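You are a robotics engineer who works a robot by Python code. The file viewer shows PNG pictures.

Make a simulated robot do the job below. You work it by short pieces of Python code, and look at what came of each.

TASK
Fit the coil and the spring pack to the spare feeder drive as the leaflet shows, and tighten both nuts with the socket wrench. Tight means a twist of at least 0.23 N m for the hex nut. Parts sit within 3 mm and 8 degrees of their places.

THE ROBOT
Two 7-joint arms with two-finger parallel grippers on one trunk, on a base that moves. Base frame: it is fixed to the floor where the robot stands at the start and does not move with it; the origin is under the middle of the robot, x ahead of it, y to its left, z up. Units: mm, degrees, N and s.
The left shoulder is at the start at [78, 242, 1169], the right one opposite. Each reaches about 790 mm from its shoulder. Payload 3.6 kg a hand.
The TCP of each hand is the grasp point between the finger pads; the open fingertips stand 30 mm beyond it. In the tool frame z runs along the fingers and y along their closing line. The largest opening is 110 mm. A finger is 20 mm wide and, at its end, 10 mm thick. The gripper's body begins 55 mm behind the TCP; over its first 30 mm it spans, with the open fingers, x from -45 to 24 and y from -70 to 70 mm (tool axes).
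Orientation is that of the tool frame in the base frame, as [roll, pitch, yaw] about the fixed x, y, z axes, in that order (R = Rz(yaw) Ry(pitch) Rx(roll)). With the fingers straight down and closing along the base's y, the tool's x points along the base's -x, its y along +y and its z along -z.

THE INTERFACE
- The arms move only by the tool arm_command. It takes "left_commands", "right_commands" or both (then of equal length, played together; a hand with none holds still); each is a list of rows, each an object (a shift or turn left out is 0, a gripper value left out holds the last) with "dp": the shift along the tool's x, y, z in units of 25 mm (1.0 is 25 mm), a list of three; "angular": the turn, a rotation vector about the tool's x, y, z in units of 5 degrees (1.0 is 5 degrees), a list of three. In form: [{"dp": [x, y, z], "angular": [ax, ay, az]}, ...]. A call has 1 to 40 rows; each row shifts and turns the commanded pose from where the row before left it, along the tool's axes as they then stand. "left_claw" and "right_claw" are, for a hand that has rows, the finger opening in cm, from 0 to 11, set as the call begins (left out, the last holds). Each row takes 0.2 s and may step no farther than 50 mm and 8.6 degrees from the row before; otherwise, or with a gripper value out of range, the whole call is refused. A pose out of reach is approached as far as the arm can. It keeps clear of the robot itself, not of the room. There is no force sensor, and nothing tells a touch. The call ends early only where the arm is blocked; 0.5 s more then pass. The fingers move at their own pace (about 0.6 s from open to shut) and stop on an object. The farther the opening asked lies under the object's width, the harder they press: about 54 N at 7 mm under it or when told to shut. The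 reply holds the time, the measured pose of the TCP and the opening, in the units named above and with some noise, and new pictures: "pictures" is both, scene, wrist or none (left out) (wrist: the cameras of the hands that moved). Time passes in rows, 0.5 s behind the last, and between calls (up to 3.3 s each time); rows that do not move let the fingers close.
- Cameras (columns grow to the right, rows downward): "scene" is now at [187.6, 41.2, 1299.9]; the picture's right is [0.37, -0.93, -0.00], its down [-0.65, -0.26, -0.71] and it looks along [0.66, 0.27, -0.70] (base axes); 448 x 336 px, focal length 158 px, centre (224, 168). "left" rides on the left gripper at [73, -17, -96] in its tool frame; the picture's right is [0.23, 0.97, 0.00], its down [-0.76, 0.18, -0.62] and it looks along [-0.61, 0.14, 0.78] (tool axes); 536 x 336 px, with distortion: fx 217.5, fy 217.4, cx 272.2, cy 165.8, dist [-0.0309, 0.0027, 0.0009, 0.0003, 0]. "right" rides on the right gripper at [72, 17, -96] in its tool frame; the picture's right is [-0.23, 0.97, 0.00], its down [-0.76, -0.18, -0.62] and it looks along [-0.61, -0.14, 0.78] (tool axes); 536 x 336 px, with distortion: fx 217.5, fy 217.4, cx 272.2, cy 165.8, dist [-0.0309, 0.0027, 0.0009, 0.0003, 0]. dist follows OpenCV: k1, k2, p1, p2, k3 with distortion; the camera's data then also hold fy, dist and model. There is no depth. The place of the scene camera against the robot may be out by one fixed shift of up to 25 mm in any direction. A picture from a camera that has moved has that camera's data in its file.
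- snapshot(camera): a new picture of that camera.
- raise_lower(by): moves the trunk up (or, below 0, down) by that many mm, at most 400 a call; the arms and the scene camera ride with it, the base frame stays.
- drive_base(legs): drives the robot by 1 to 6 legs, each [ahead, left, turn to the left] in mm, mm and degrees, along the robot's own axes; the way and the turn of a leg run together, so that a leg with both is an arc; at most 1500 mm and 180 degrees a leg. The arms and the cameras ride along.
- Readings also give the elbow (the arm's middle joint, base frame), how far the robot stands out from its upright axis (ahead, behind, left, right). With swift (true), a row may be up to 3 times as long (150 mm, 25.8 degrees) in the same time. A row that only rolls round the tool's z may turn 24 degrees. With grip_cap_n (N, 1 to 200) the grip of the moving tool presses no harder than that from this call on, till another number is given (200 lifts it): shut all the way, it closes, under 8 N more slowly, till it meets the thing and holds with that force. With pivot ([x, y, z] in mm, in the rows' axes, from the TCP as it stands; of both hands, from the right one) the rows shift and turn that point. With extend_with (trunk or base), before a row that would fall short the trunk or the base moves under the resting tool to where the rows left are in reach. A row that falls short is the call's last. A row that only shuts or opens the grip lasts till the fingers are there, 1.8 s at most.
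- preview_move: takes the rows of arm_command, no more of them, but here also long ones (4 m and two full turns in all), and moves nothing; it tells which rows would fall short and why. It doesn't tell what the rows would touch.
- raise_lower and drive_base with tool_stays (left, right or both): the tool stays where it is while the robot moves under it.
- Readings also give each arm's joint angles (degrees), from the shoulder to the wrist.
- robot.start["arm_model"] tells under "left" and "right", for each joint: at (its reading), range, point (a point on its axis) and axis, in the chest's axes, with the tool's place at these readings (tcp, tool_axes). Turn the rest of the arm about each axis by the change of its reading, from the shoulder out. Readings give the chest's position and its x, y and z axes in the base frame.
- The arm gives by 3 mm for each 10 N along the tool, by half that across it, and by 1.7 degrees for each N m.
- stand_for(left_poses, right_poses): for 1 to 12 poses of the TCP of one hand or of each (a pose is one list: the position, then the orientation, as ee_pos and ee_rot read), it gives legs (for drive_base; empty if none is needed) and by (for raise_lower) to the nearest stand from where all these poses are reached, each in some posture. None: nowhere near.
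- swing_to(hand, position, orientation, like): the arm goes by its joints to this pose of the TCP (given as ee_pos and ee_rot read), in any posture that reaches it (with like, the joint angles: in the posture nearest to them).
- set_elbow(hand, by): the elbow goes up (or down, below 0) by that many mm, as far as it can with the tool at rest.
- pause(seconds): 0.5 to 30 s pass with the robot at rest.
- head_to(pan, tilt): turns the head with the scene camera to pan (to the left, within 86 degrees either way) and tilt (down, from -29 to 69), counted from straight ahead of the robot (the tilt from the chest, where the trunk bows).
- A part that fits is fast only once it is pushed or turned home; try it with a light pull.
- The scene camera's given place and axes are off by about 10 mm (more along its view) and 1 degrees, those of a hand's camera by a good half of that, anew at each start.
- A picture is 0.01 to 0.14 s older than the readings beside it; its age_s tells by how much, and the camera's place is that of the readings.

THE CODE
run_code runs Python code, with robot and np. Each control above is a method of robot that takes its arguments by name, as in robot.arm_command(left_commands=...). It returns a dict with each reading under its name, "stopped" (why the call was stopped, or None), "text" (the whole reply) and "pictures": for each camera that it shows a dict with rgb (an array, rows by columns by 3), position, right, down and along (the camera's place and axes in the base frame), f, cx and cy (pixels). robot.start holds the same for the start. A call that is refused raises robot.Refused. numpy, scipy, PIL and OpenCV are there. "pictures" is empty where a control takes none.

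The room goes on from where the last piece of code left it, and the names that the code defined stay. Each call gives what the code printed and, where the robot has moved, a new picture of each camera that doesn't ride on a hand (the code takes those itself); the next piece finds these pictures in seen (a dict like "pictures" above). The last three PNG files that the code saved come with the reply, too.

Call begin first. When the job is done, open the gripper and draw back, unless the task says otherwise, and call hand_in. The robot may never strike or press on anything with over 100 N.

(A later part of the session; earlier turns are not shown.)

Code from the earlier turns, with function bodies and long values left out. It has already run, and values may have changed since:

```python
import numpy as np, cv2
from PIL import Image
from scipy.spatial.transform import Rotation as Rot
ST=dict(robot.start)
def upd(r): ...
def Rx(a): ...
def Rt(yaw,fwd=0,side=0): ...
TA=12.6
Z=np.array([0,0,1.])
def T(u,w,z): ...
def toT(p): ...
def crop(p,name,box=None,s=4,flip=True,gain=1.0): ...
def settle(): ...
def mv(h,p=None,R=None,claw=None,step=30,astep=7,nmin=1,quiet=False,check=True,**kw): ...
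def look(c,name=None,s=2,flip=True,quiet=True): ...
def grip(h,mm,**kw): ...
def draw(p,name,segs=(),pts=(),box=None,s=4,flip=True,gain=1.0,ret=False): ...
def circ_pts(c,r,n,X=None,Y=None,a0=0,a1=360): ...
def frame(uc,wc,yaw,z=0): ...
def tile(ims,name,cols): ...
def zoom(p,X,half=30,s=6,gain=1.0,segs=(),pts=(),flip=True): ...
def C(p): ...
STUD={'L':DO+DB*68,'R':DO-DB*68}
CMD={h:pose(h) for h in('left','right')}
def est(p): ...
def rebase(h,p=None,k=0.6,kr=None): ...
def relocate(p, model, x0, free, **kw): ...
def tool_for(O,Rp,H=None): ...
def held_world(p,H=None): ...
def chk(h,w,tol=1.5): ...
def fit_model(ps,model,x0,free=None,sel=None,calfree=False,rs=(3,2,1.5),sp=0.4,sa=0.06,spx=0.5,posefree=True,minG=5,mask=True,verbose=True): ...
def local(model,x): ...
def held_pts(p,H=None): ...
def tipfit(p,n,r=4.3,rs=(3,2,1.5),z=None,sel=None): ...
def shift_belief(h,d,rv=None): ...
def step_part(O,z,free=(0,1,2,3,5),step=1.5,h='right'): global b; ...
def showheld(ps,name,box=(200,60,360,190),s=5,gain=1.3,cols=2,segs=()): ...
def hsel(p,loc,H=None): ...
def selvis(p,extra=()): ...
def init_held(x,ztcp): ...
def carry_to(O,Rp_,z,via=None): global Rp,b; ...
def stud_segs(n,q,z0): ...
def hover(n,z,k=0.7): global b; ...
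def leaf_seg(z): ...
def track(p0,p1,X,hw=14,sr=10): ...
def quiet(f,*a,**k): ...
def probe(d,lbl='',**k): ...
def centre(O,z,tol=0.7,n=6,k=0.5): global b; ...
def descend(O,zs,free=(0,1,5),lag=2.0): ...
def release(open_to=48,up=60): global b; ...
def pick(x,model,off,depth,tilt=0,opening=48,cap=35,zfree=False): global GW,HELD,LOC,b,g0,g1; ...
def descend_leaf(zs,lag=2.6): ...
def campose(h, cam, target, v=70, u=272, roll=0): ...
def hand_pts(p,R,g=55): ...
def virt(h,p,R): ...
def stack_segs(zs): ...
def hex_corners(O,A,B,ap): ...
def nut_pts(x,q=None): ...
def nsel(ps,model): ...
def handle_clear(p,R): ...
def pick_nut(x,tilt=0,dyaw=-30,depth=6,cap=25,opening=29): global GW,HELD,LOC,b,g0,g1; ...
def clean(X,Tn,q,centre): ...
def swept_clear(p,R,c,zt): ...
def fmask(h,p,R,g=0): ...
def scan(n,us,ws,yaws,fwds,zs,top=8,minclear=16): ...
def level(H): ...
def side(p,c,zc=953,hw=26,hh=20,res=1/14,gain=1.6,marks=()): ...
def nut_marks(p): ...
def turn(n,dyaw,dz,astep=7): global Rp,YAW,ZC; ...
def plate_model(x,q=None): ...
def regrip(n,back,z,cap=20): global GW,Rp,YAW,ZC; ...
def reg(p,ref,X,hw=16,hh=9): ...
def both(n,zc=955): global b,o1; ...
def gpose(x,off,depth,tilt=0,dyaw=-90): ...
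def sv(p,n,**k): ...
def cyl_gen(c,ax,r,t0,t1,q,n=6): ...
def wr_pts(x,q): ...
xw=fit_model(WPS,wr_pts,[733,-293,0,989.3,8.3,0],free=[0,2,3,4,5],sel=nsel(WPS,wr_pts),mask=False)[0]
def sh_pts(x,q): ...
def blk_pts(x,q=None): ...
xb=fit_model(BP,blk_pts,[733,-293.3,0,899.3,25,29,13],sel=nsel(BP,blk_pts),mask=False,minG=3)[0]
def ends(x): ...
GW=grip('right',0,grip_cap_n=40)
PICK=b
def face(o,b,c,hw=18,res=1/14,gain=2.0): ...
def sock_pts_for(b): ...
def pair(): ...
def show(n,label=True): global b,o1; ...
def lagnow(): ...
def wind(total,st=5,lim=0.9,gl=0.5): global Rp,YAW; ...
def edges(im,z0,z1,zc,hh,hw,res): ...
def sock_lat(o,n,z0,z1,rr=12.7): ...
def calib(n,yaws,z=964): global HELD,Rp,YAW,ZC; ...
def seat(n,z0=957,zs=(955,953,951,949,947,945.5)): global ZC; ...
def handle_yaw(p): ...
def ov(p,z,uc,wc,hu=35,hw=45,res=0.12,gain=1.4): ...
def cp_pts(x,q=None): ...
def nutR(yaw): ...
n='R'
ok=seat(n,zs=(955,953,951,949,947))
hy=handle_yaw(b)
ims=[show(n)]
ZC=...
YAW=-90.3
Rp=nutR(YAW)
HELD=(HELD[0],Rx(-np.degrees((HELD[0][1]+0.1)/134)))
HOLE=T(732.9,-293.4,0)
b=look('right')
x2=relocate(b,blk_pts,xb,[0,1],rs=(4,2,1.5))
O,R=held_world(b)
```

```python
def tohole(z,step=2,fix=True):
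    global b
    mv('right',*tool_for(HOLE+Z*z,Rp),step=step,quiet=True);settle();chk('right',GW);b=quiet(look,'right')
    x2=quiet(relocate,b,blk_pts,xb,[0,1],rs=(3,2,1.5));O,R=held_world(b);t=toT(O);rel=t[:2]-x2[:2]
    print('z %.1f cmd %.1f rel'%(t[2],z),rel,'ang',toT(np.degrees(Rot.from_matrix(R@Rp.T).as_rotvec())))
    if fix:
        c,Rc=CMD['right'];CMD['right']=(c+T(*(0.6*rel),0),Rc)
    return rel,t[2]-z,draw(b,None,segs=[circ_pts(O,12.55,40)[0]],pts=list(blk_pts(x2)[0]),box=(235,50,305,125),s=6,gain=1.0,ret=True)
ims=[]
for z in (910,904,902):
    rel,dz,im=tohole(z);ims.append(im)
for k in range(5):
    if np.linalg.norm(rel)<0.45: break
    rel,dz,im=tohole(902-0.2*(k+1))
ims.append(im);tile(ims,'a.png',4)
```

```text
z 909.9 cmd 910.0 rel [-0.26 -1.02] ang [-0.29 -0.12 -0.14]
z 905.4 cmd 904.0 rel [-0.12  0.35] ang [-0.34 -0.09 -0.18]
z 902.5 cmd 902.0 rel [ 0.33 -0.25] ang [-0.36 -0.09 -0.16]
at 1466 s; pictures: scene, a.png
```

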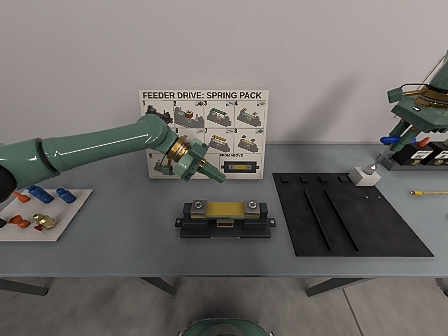

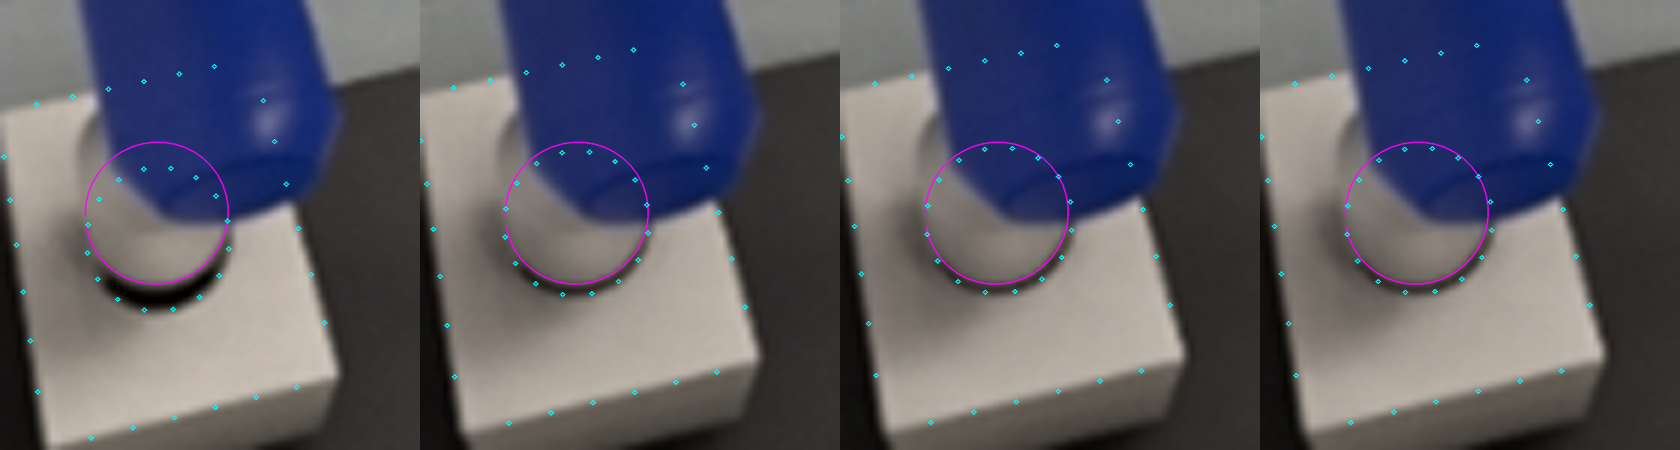

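```python
ims=[]
for z in (900,898,896,894,890):
    rel,dz,im=tohole(z,step=1,fix=False);ims.append(im)
    if dz>2.3: print('held up');break
tile(ims,'a.png',4)
```

```text
z 900.2 cmd 900.0 rel [ 0.71 -0.1 ] ang [-0.34 -0.13 -0.13]
z 900.4 cmd 898.0 rel [ 0.76 -0.02] ang [-0.37 -0.32 -0.3 ]
held up
at 1469 s; pictures: scene, a.png
```

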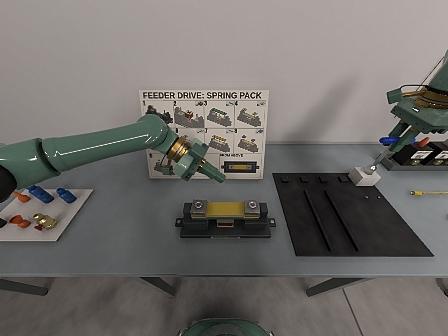

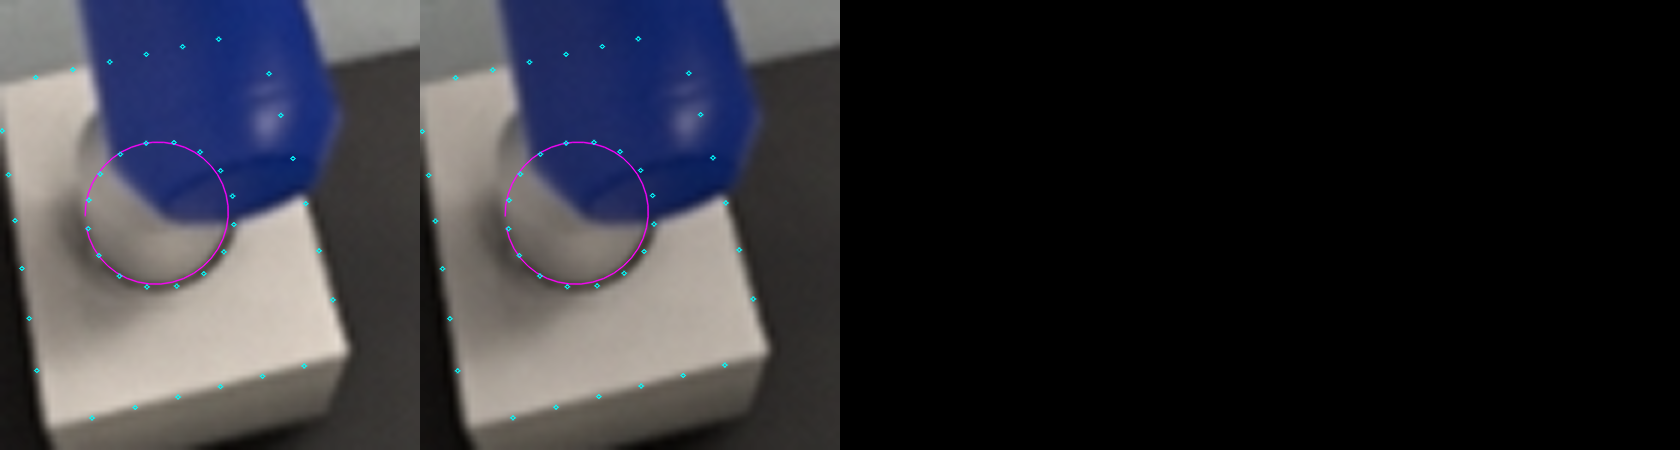

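```python
ims=[]
c,Rc=CMD['right'];CMD['right']=(c+T(0.8,0,0),Rc)
rel,dz,im=tohole(902,step=1,fix=False);ims.append(im)
for k in range(4):
    if np.linalg.norm(rel)<0.35: break
    c,Rc=CMD['right'];CMD['right']=(c+T(*(0.6*rel),0),Rc);rel,dz,im=tohole(901.7-0.2*k,step=1,fix=False)
ims.append(im)
for z in (899,897,894,890):
    rel,dz,im=tohole(z,step=1,fix=False);ims.append(im)
    if dz>2.6: print('held up');break
tile(ims,'a.png',4)
```

```text
z 902.6 cmd 902.0 rel [-1.5   0.08] ang [-0.34 -0.09 -0.2 ]
z 901.8 cmd 901.7 rel [-0.74 -0.28] ang [-0.31 -0.13 -0.2 ]
z 900.7 cmd 901.5 rel [0.27 0.38] ang [-0.31 -0.13 -0.19]
z 900.7 cmd 901.3 rel [0.25 0.31] ang [-0.31 -0.14 -0.19]
z 900.7 cmd 901.1 rel [0.27 0.3 ] ang [-0.31 -0.14 -0.19]
z 898.3 cmd 899.0 rel [ 0.25 -0.33] ang [-0.32 -0.09 -0.22]
z 897.6 cmd 897.0 rel [0.15 0.16] ang [-0.3  -0.13 -0.19]
z 895.1 cmd 894.0 rel [-0.13  0.19] ang [-0.31 -0.12 -0.19]
z 890.6 cmd 890.0 rel [ 0.32 -0.46] ang [-0.32 -0.11 -0.23]
at 1480 s; pictures: scene, a.png
```

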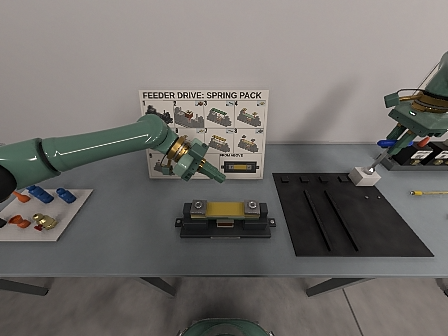

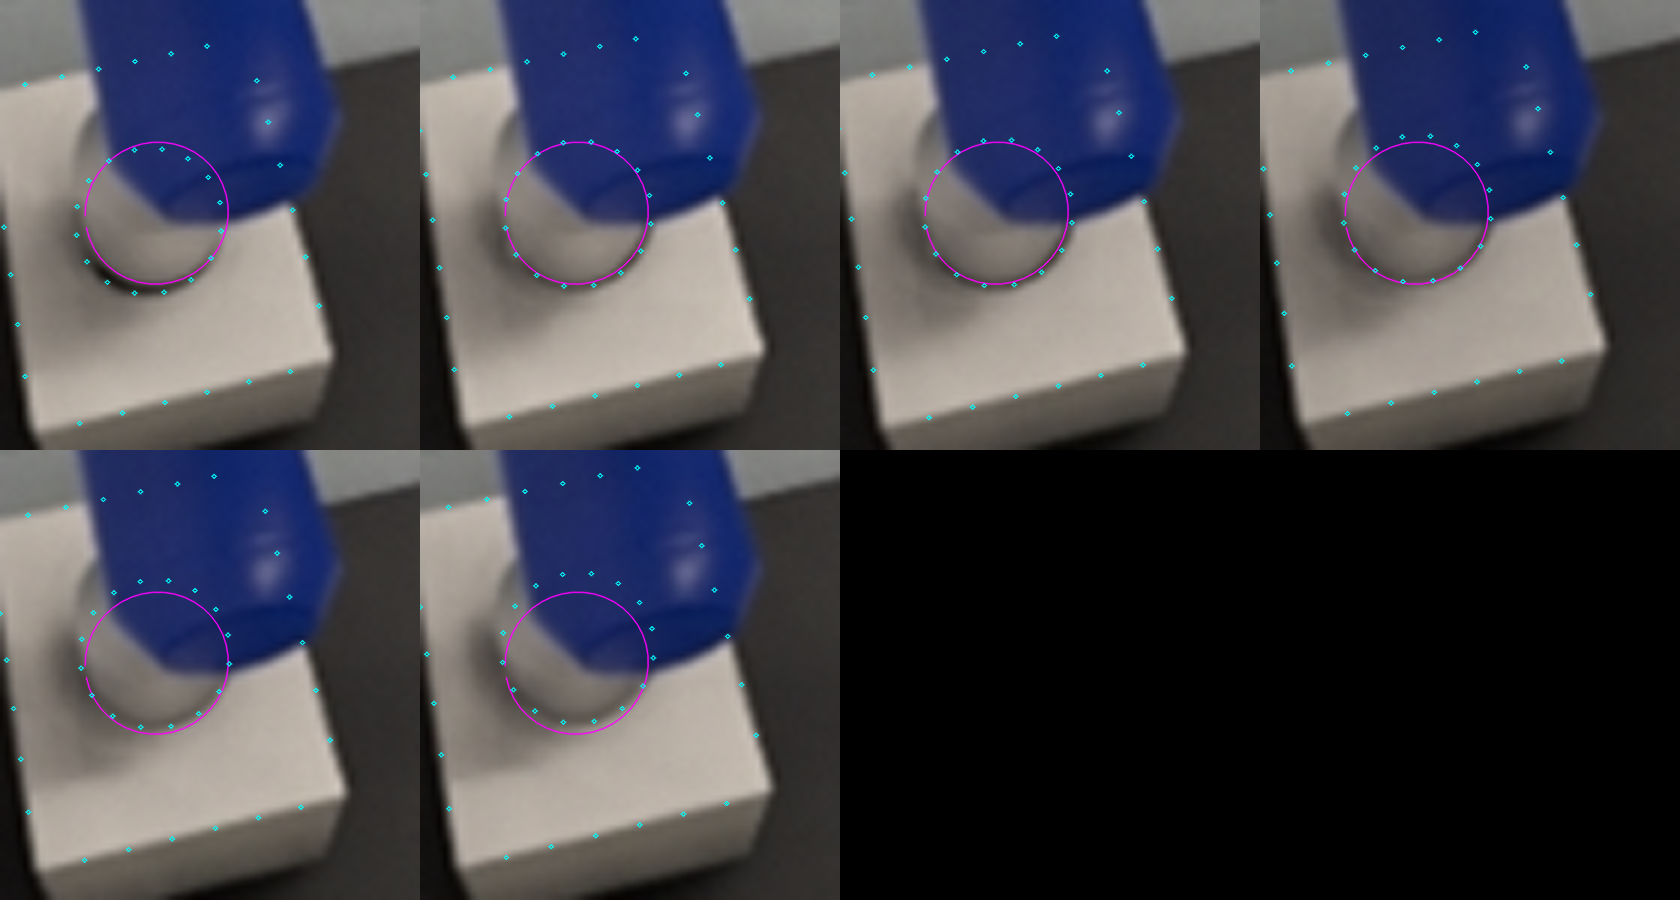

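```python
ims=[]
for z in (884,877,870,863,858,856,854.3):
    rel,dz,im=tohole(z,step=1.5,fix=False);ims.append(im)
    if dz>2.6: print('held up');break
tile(ims,'a.png',4);print(toT(est(b)[0]),toT(est(PICK)[0]))
```

```text
z 884.2 cmd 884.0 rel [-0.18 -0.36] ang [-0.31 -0.12 -0.22]
z 875.9 cmd 877.0 rel [ 0.18 -0.72] ang [-0.33 -0.13 -0.24]
z 869.4 cmd 870.0 rel [ 0.29 -0.63] ang [-0.19 -0.11 -0.2 ]
z 862.7 cmd 863.0 rel [ 0.18 -0.52] ang [-0.24 -0.13 -0.22]
z 857.8 cmd 858.0 rel [-0.27 -0.43] ang [-0.28 -0.13 -0.21]
z 856.7 cmd 856.0 rel [-0.13 -0.39] ang [-0.22 -0.17 -0.19]
z 857.3 cmd 854.3 rel [-0.19 -0.19] ang [-0.35 -0.21 -0.2 ]
held up
[ 732.39 -292.13  992.01] [ 733.23 -293.55  989.64]
at 1491 s; pictures: scene, a.png
```

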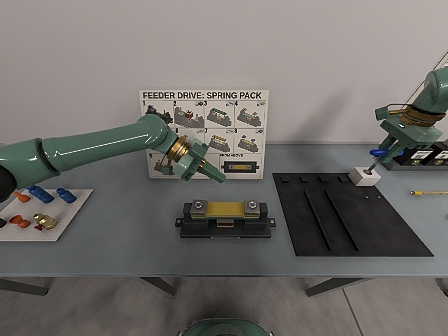

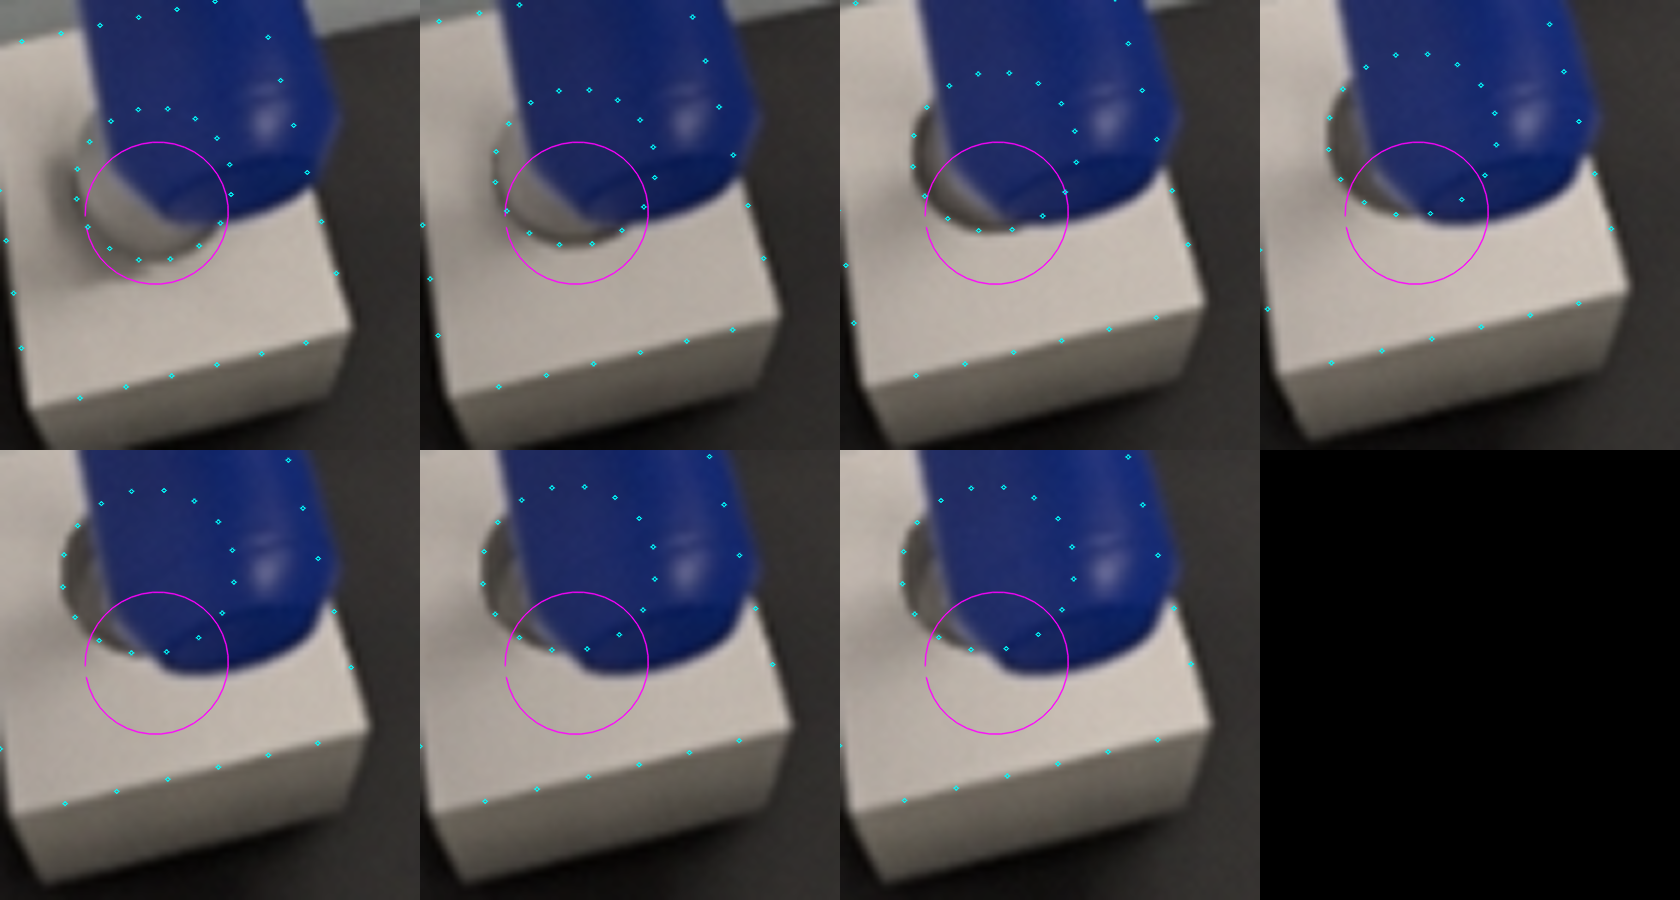

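```python
mv('right',*tool_for(HOLE+Z*856.3,Rp),step=1,quiet=True)
grip('right',50)
mv('right',CMD['right'][0]+Z*60,step=8)
mv('right',T(700,-300,1065),Rt(TA-135),step=10)
settle();b=look('right');rebase('right',b)
x=relocate(b,wr_pts,xw,[0,2],rs=(4,2,1.5))
O,A,B=frame(*xw[:4])
draw(b,'a.png',segs=[np.array([O-B*45,O+B*45])],pts=list(wr_pts(xw,C(b))[0])+list(blk_pts(xb)[0]),box=(200,0,400,160),s=5)
```

```text
right grip 50.0
right T [ 730.81 -291.95 1051.4 ] err [-2.19  1.16  0.4 ] ang [-0.2 -0.2 -0.3] grip 50.0 J [ 118   58 -109   65 -117  112 -120]
right T [ 700.34 -299.49 1065.5 ] err [0.34 0.51 0.5 ] ang [-0.14 -0.    0.  ] grip 50.0 J [ 120   64 -106   73 -122  118  -77]
pic 682 right
rebase right [-0.36  0.76  0.73] [-0.09  0.05 -0.03]
fit [ 733.47 -293.22   -0.47  988.89    8.84    0.45] sd [0.09 0.23] n 24 med px 0.27
at 1498 s; pictures: scene, a.png
```

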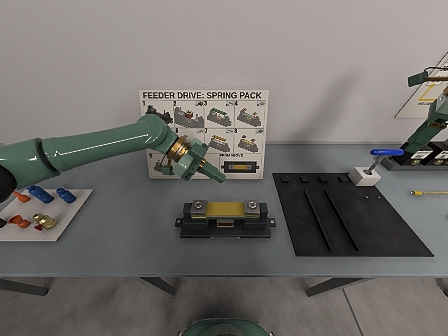

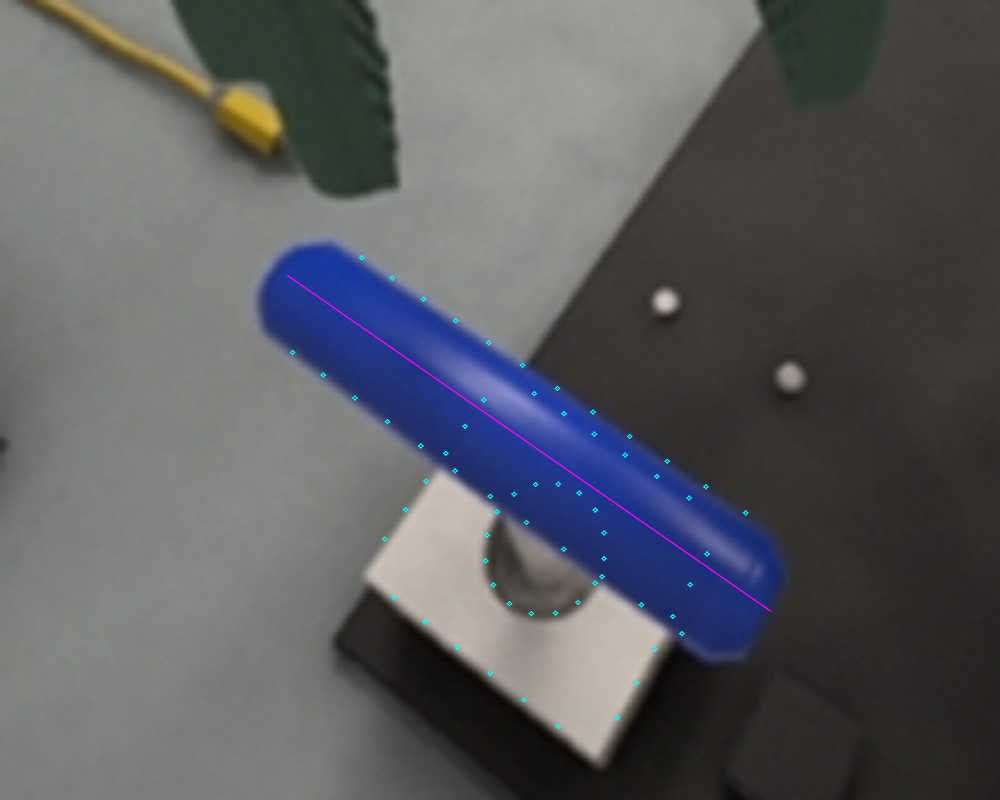

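```python
oR=look('left')
mv('left',T(660,360,970),Rt(TA-105,55),step=15);settle();oL=look('left')
mv('left',T(620,480,1040),Rt(TA-100,35),step=15)
mv('right',T(620,-100,1080),Rt(TA-70),step=25)
mv('right',T(560,150,1070),Rt(TA-10),step=25,claw=100)
mv('right',T(555,198,1010),Rt(TA,12),step=15)
settle();b=look('right','a.png');print(toT(C(b)['position']))
tile([zoom(oR,STUD['R']+Z*925,60,6,1.7),zoom(oL,STUD['L']+Z*925,60,6,1.7)],'b.png',2)
```

```text
pic 683 left
left T [659.98 359.79 970.4 ] err [-0.02 -0.21  0.4 ] ang [ 0.07 -0.14 -0.14] grip 0.0 J [ 84  54 -84  94 156 -78 -58]
pic 684 left
left T [ 621.66  481.28 1039.3 ] err [ 1.66  1.28 -0.7 ] ang [-0.18 -0.47  0.24] grip 0.0 J [ 98  72 -84 107 152 -95 -38]
right T [ 620.36  -99.83 1080.6 ] err [0.36 0.17 0.6 ] ang [-0.15 -0.16 -0.1 ] grip 50.0 J [ 126   61 -104  114 -113  116  -98]
right T [ 560.25  149.69 1069.6 ] err [ 0.25 -0.31 -0.4 ] ang [-0.3   0.05 -0.1 ] grip 100.5 J [ 119   23  -93  116 -104  104 -111]
right T [ 556.98  199.71 1009.8 ] err [ 1.98  1.71 -0.2 ] ang [ 0.1   0.1  -0.38] grip 100.5 J [ 116   12  -99  119 -119   96 -102]
pic 685 right
[ 461.39  211.6  1085.97]
at 1510 s; pictures: scene, a.png, b.png
```

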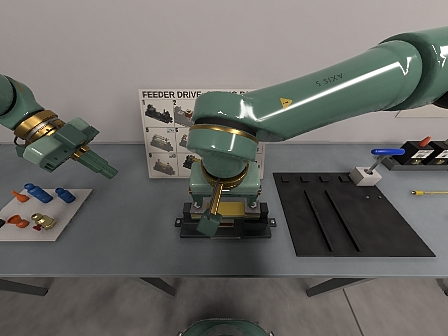

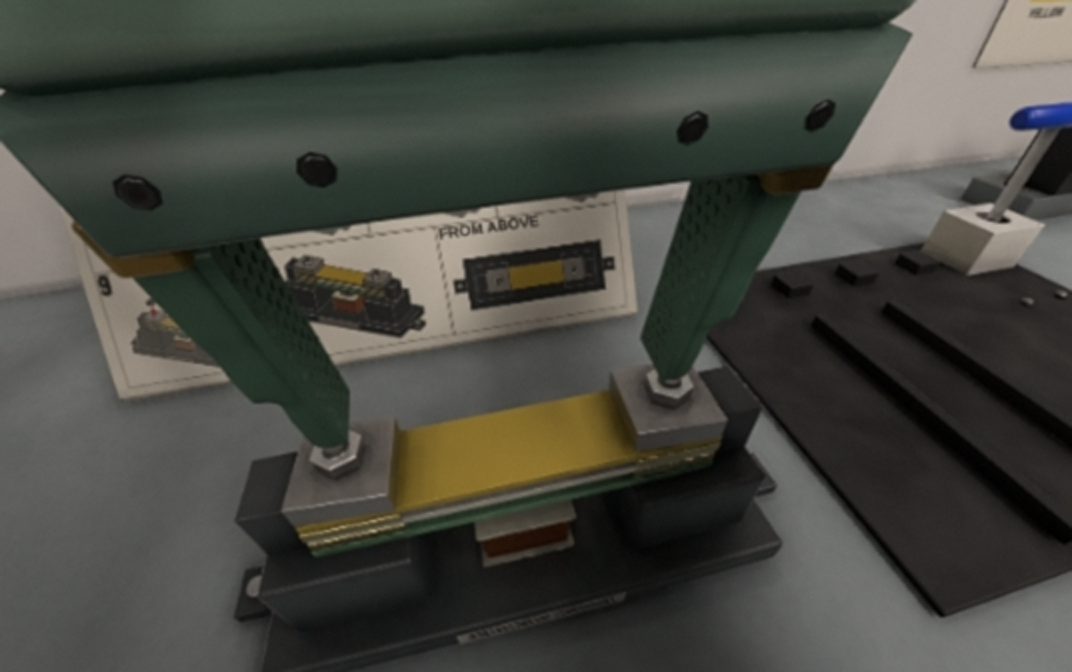

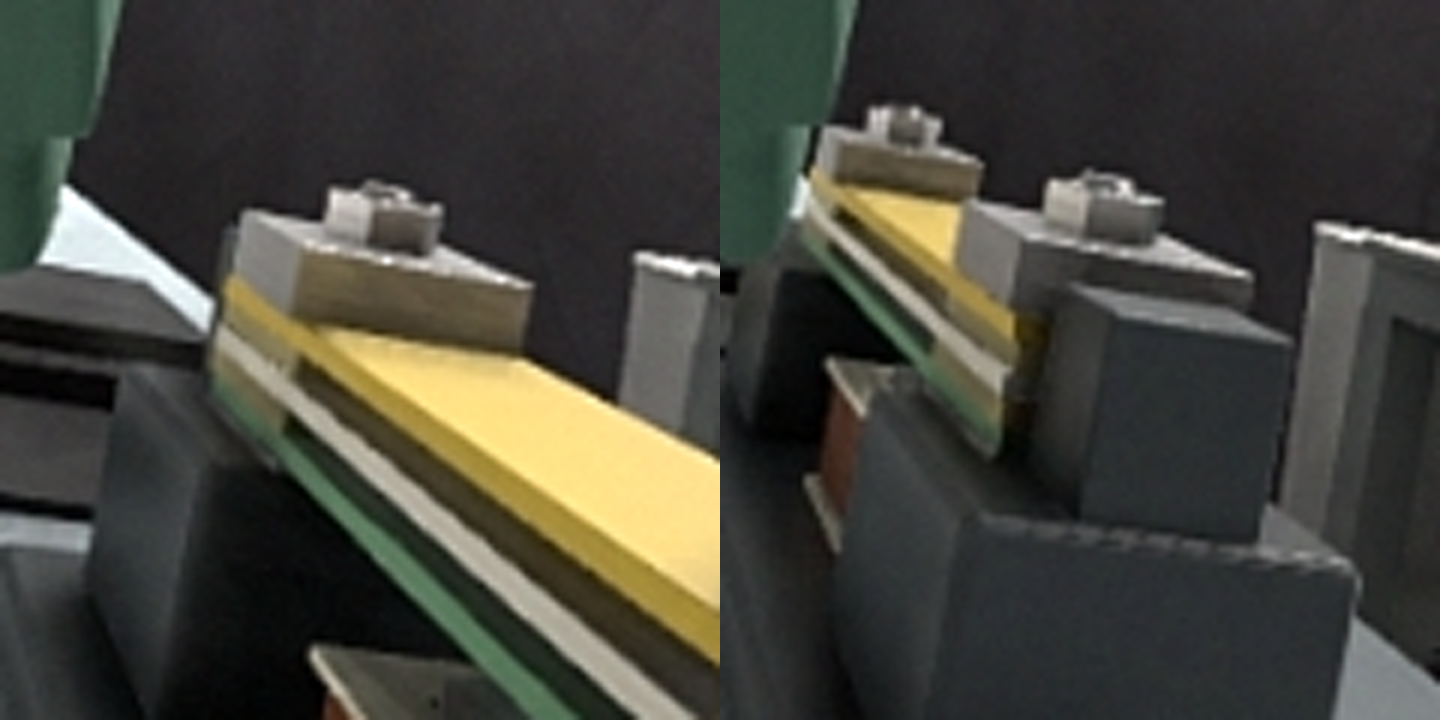

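```python
mv('right',T(600,198,1050),Rt(TA,0),step=12)
settle();b=look('right')
for k,a0 in(('L',-3.7),('R',-4.3)):
    uc,wc=toT(STUD[k])[:2];fit_model([b],cp_pts,[uc,wc,a0,944.4,19.2,19.1],free=[0,1,2],posefree=False,mask=False,rs=(2,1.5,1.2))
Image.fromarray(ov(b,944.4,576,198,hu=55,hw=135,res=0.2)).save('a.png')
mv('right',T(580,-60,1100),Rt(TA-20,0),step=25)
settle();s=look('scene');crop(s,'b.png',(125,80,300,250),6,False)
```

```text
right T [ 602.27  198.81 1050.1 ] err [2.27 0.81 0.1 ] ang [ 0.1 -0.1 -0.2] grip 100.5 J [ 118   13  -97  102 -104  101 -124]
pic 686 right
fit [576.69 265.56  -3.75 944.4   19.2   19.1 ] sd [0.11 0.11 0.53] n 29 med px 0.12
fit [576.13 129.7   -4.41 944.4   19.2   19.1 ] sd [0.14 0.12 0.58] n 28 med px 0.09
right T [ 579.59  -60.39 1100.  ] err [-0.41 -0.39  0.  ] ang [-0.16 -0.15 -0.2 ] grip 100.5 J [ 132   60 -104  122 -107  114 -137]
pic 687 scene
at 1516 s; pictures: scene, a.png, b.png
```

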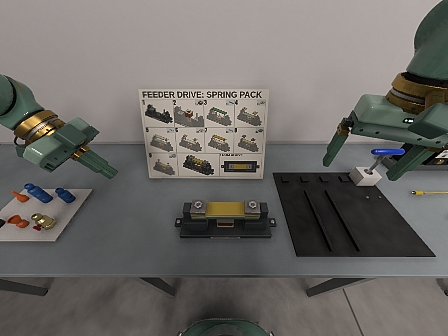

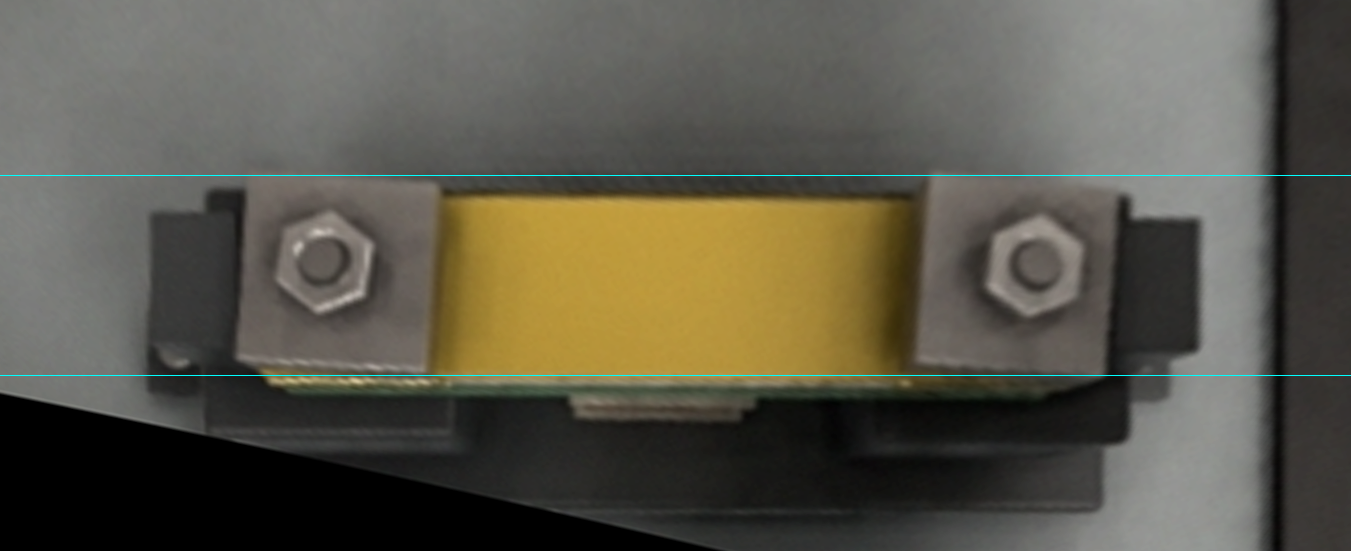

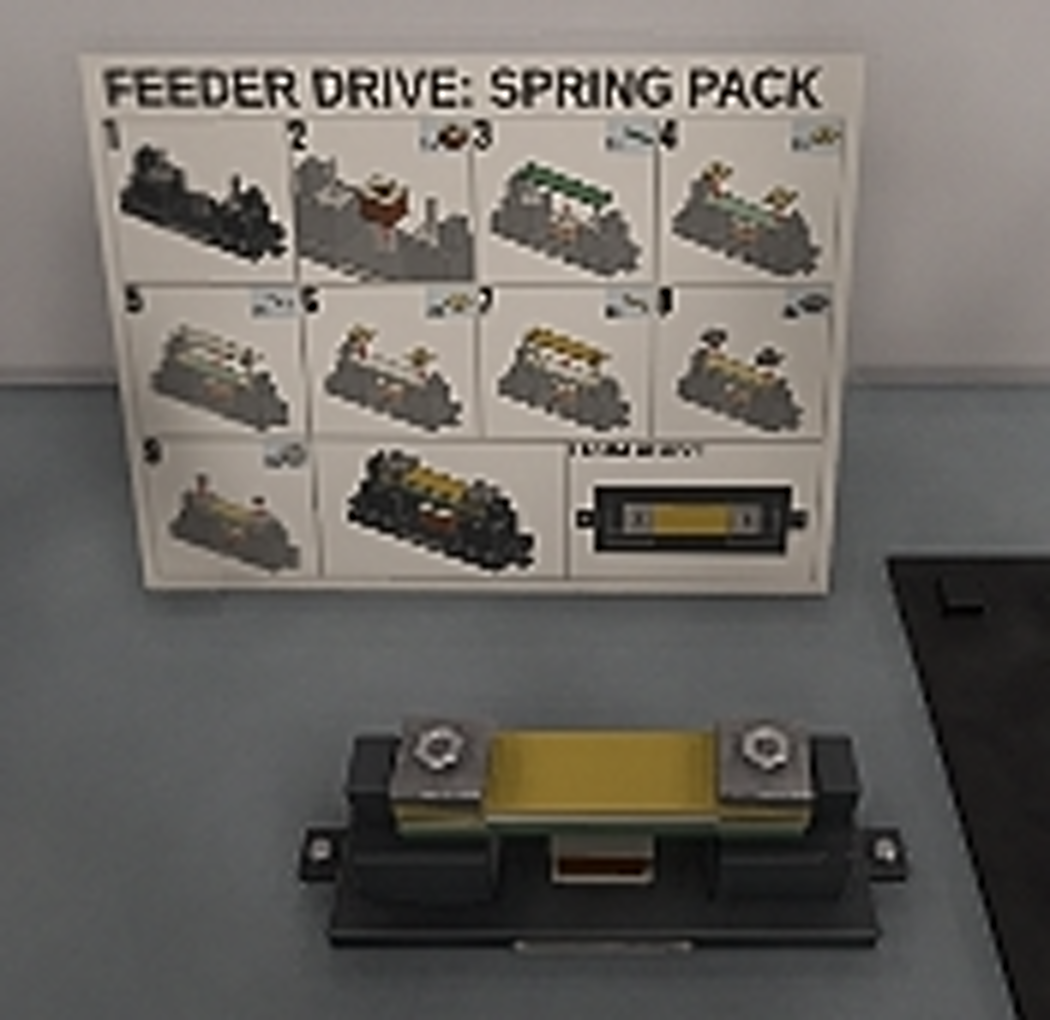

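```python
mv('left',T(590,500,1090),Rt(TA-100,35),step=15,claw=80)
mv('right',T(540,-100,1110),Rt(TA-30,0),step=15)
upd(robot.pause(seconds=2));s=look('scene','a.png');print(ST['left_grip_width'],ST['right_grip_width'])
```

```text
left T [ 589.99  500.96 1088.1 ] err [-0.01  0.96 -1.9 ] ang [-0.17 -0.39  0.29] grip 79.6 J [ 104   78  -81  111  160 -104  -31]
right T [ 540.72  -99.96 1110.5 ] err [0.72 0.04 0.5 ] ang [ 0.07 -0.27 -0.2 ] grip 100.5 J [ 137   70 -105  129 -109  122 -133]
pic 688 scene
79.6 100.5
at 1521 s; pictures: scene, a.png
```

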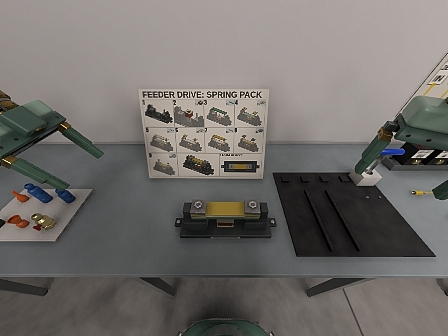

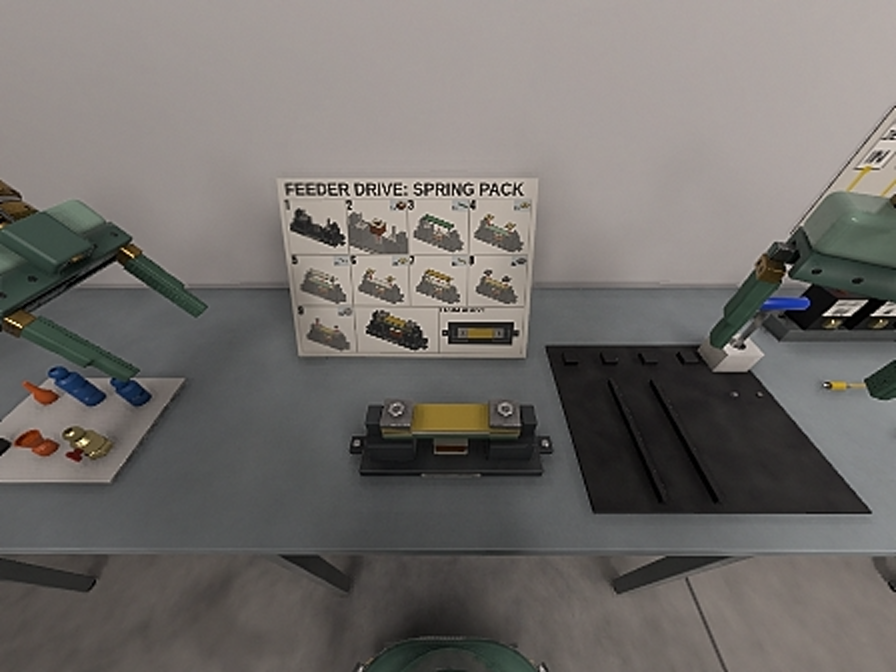

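Request:
hand_in()

```text
Handed in.
```

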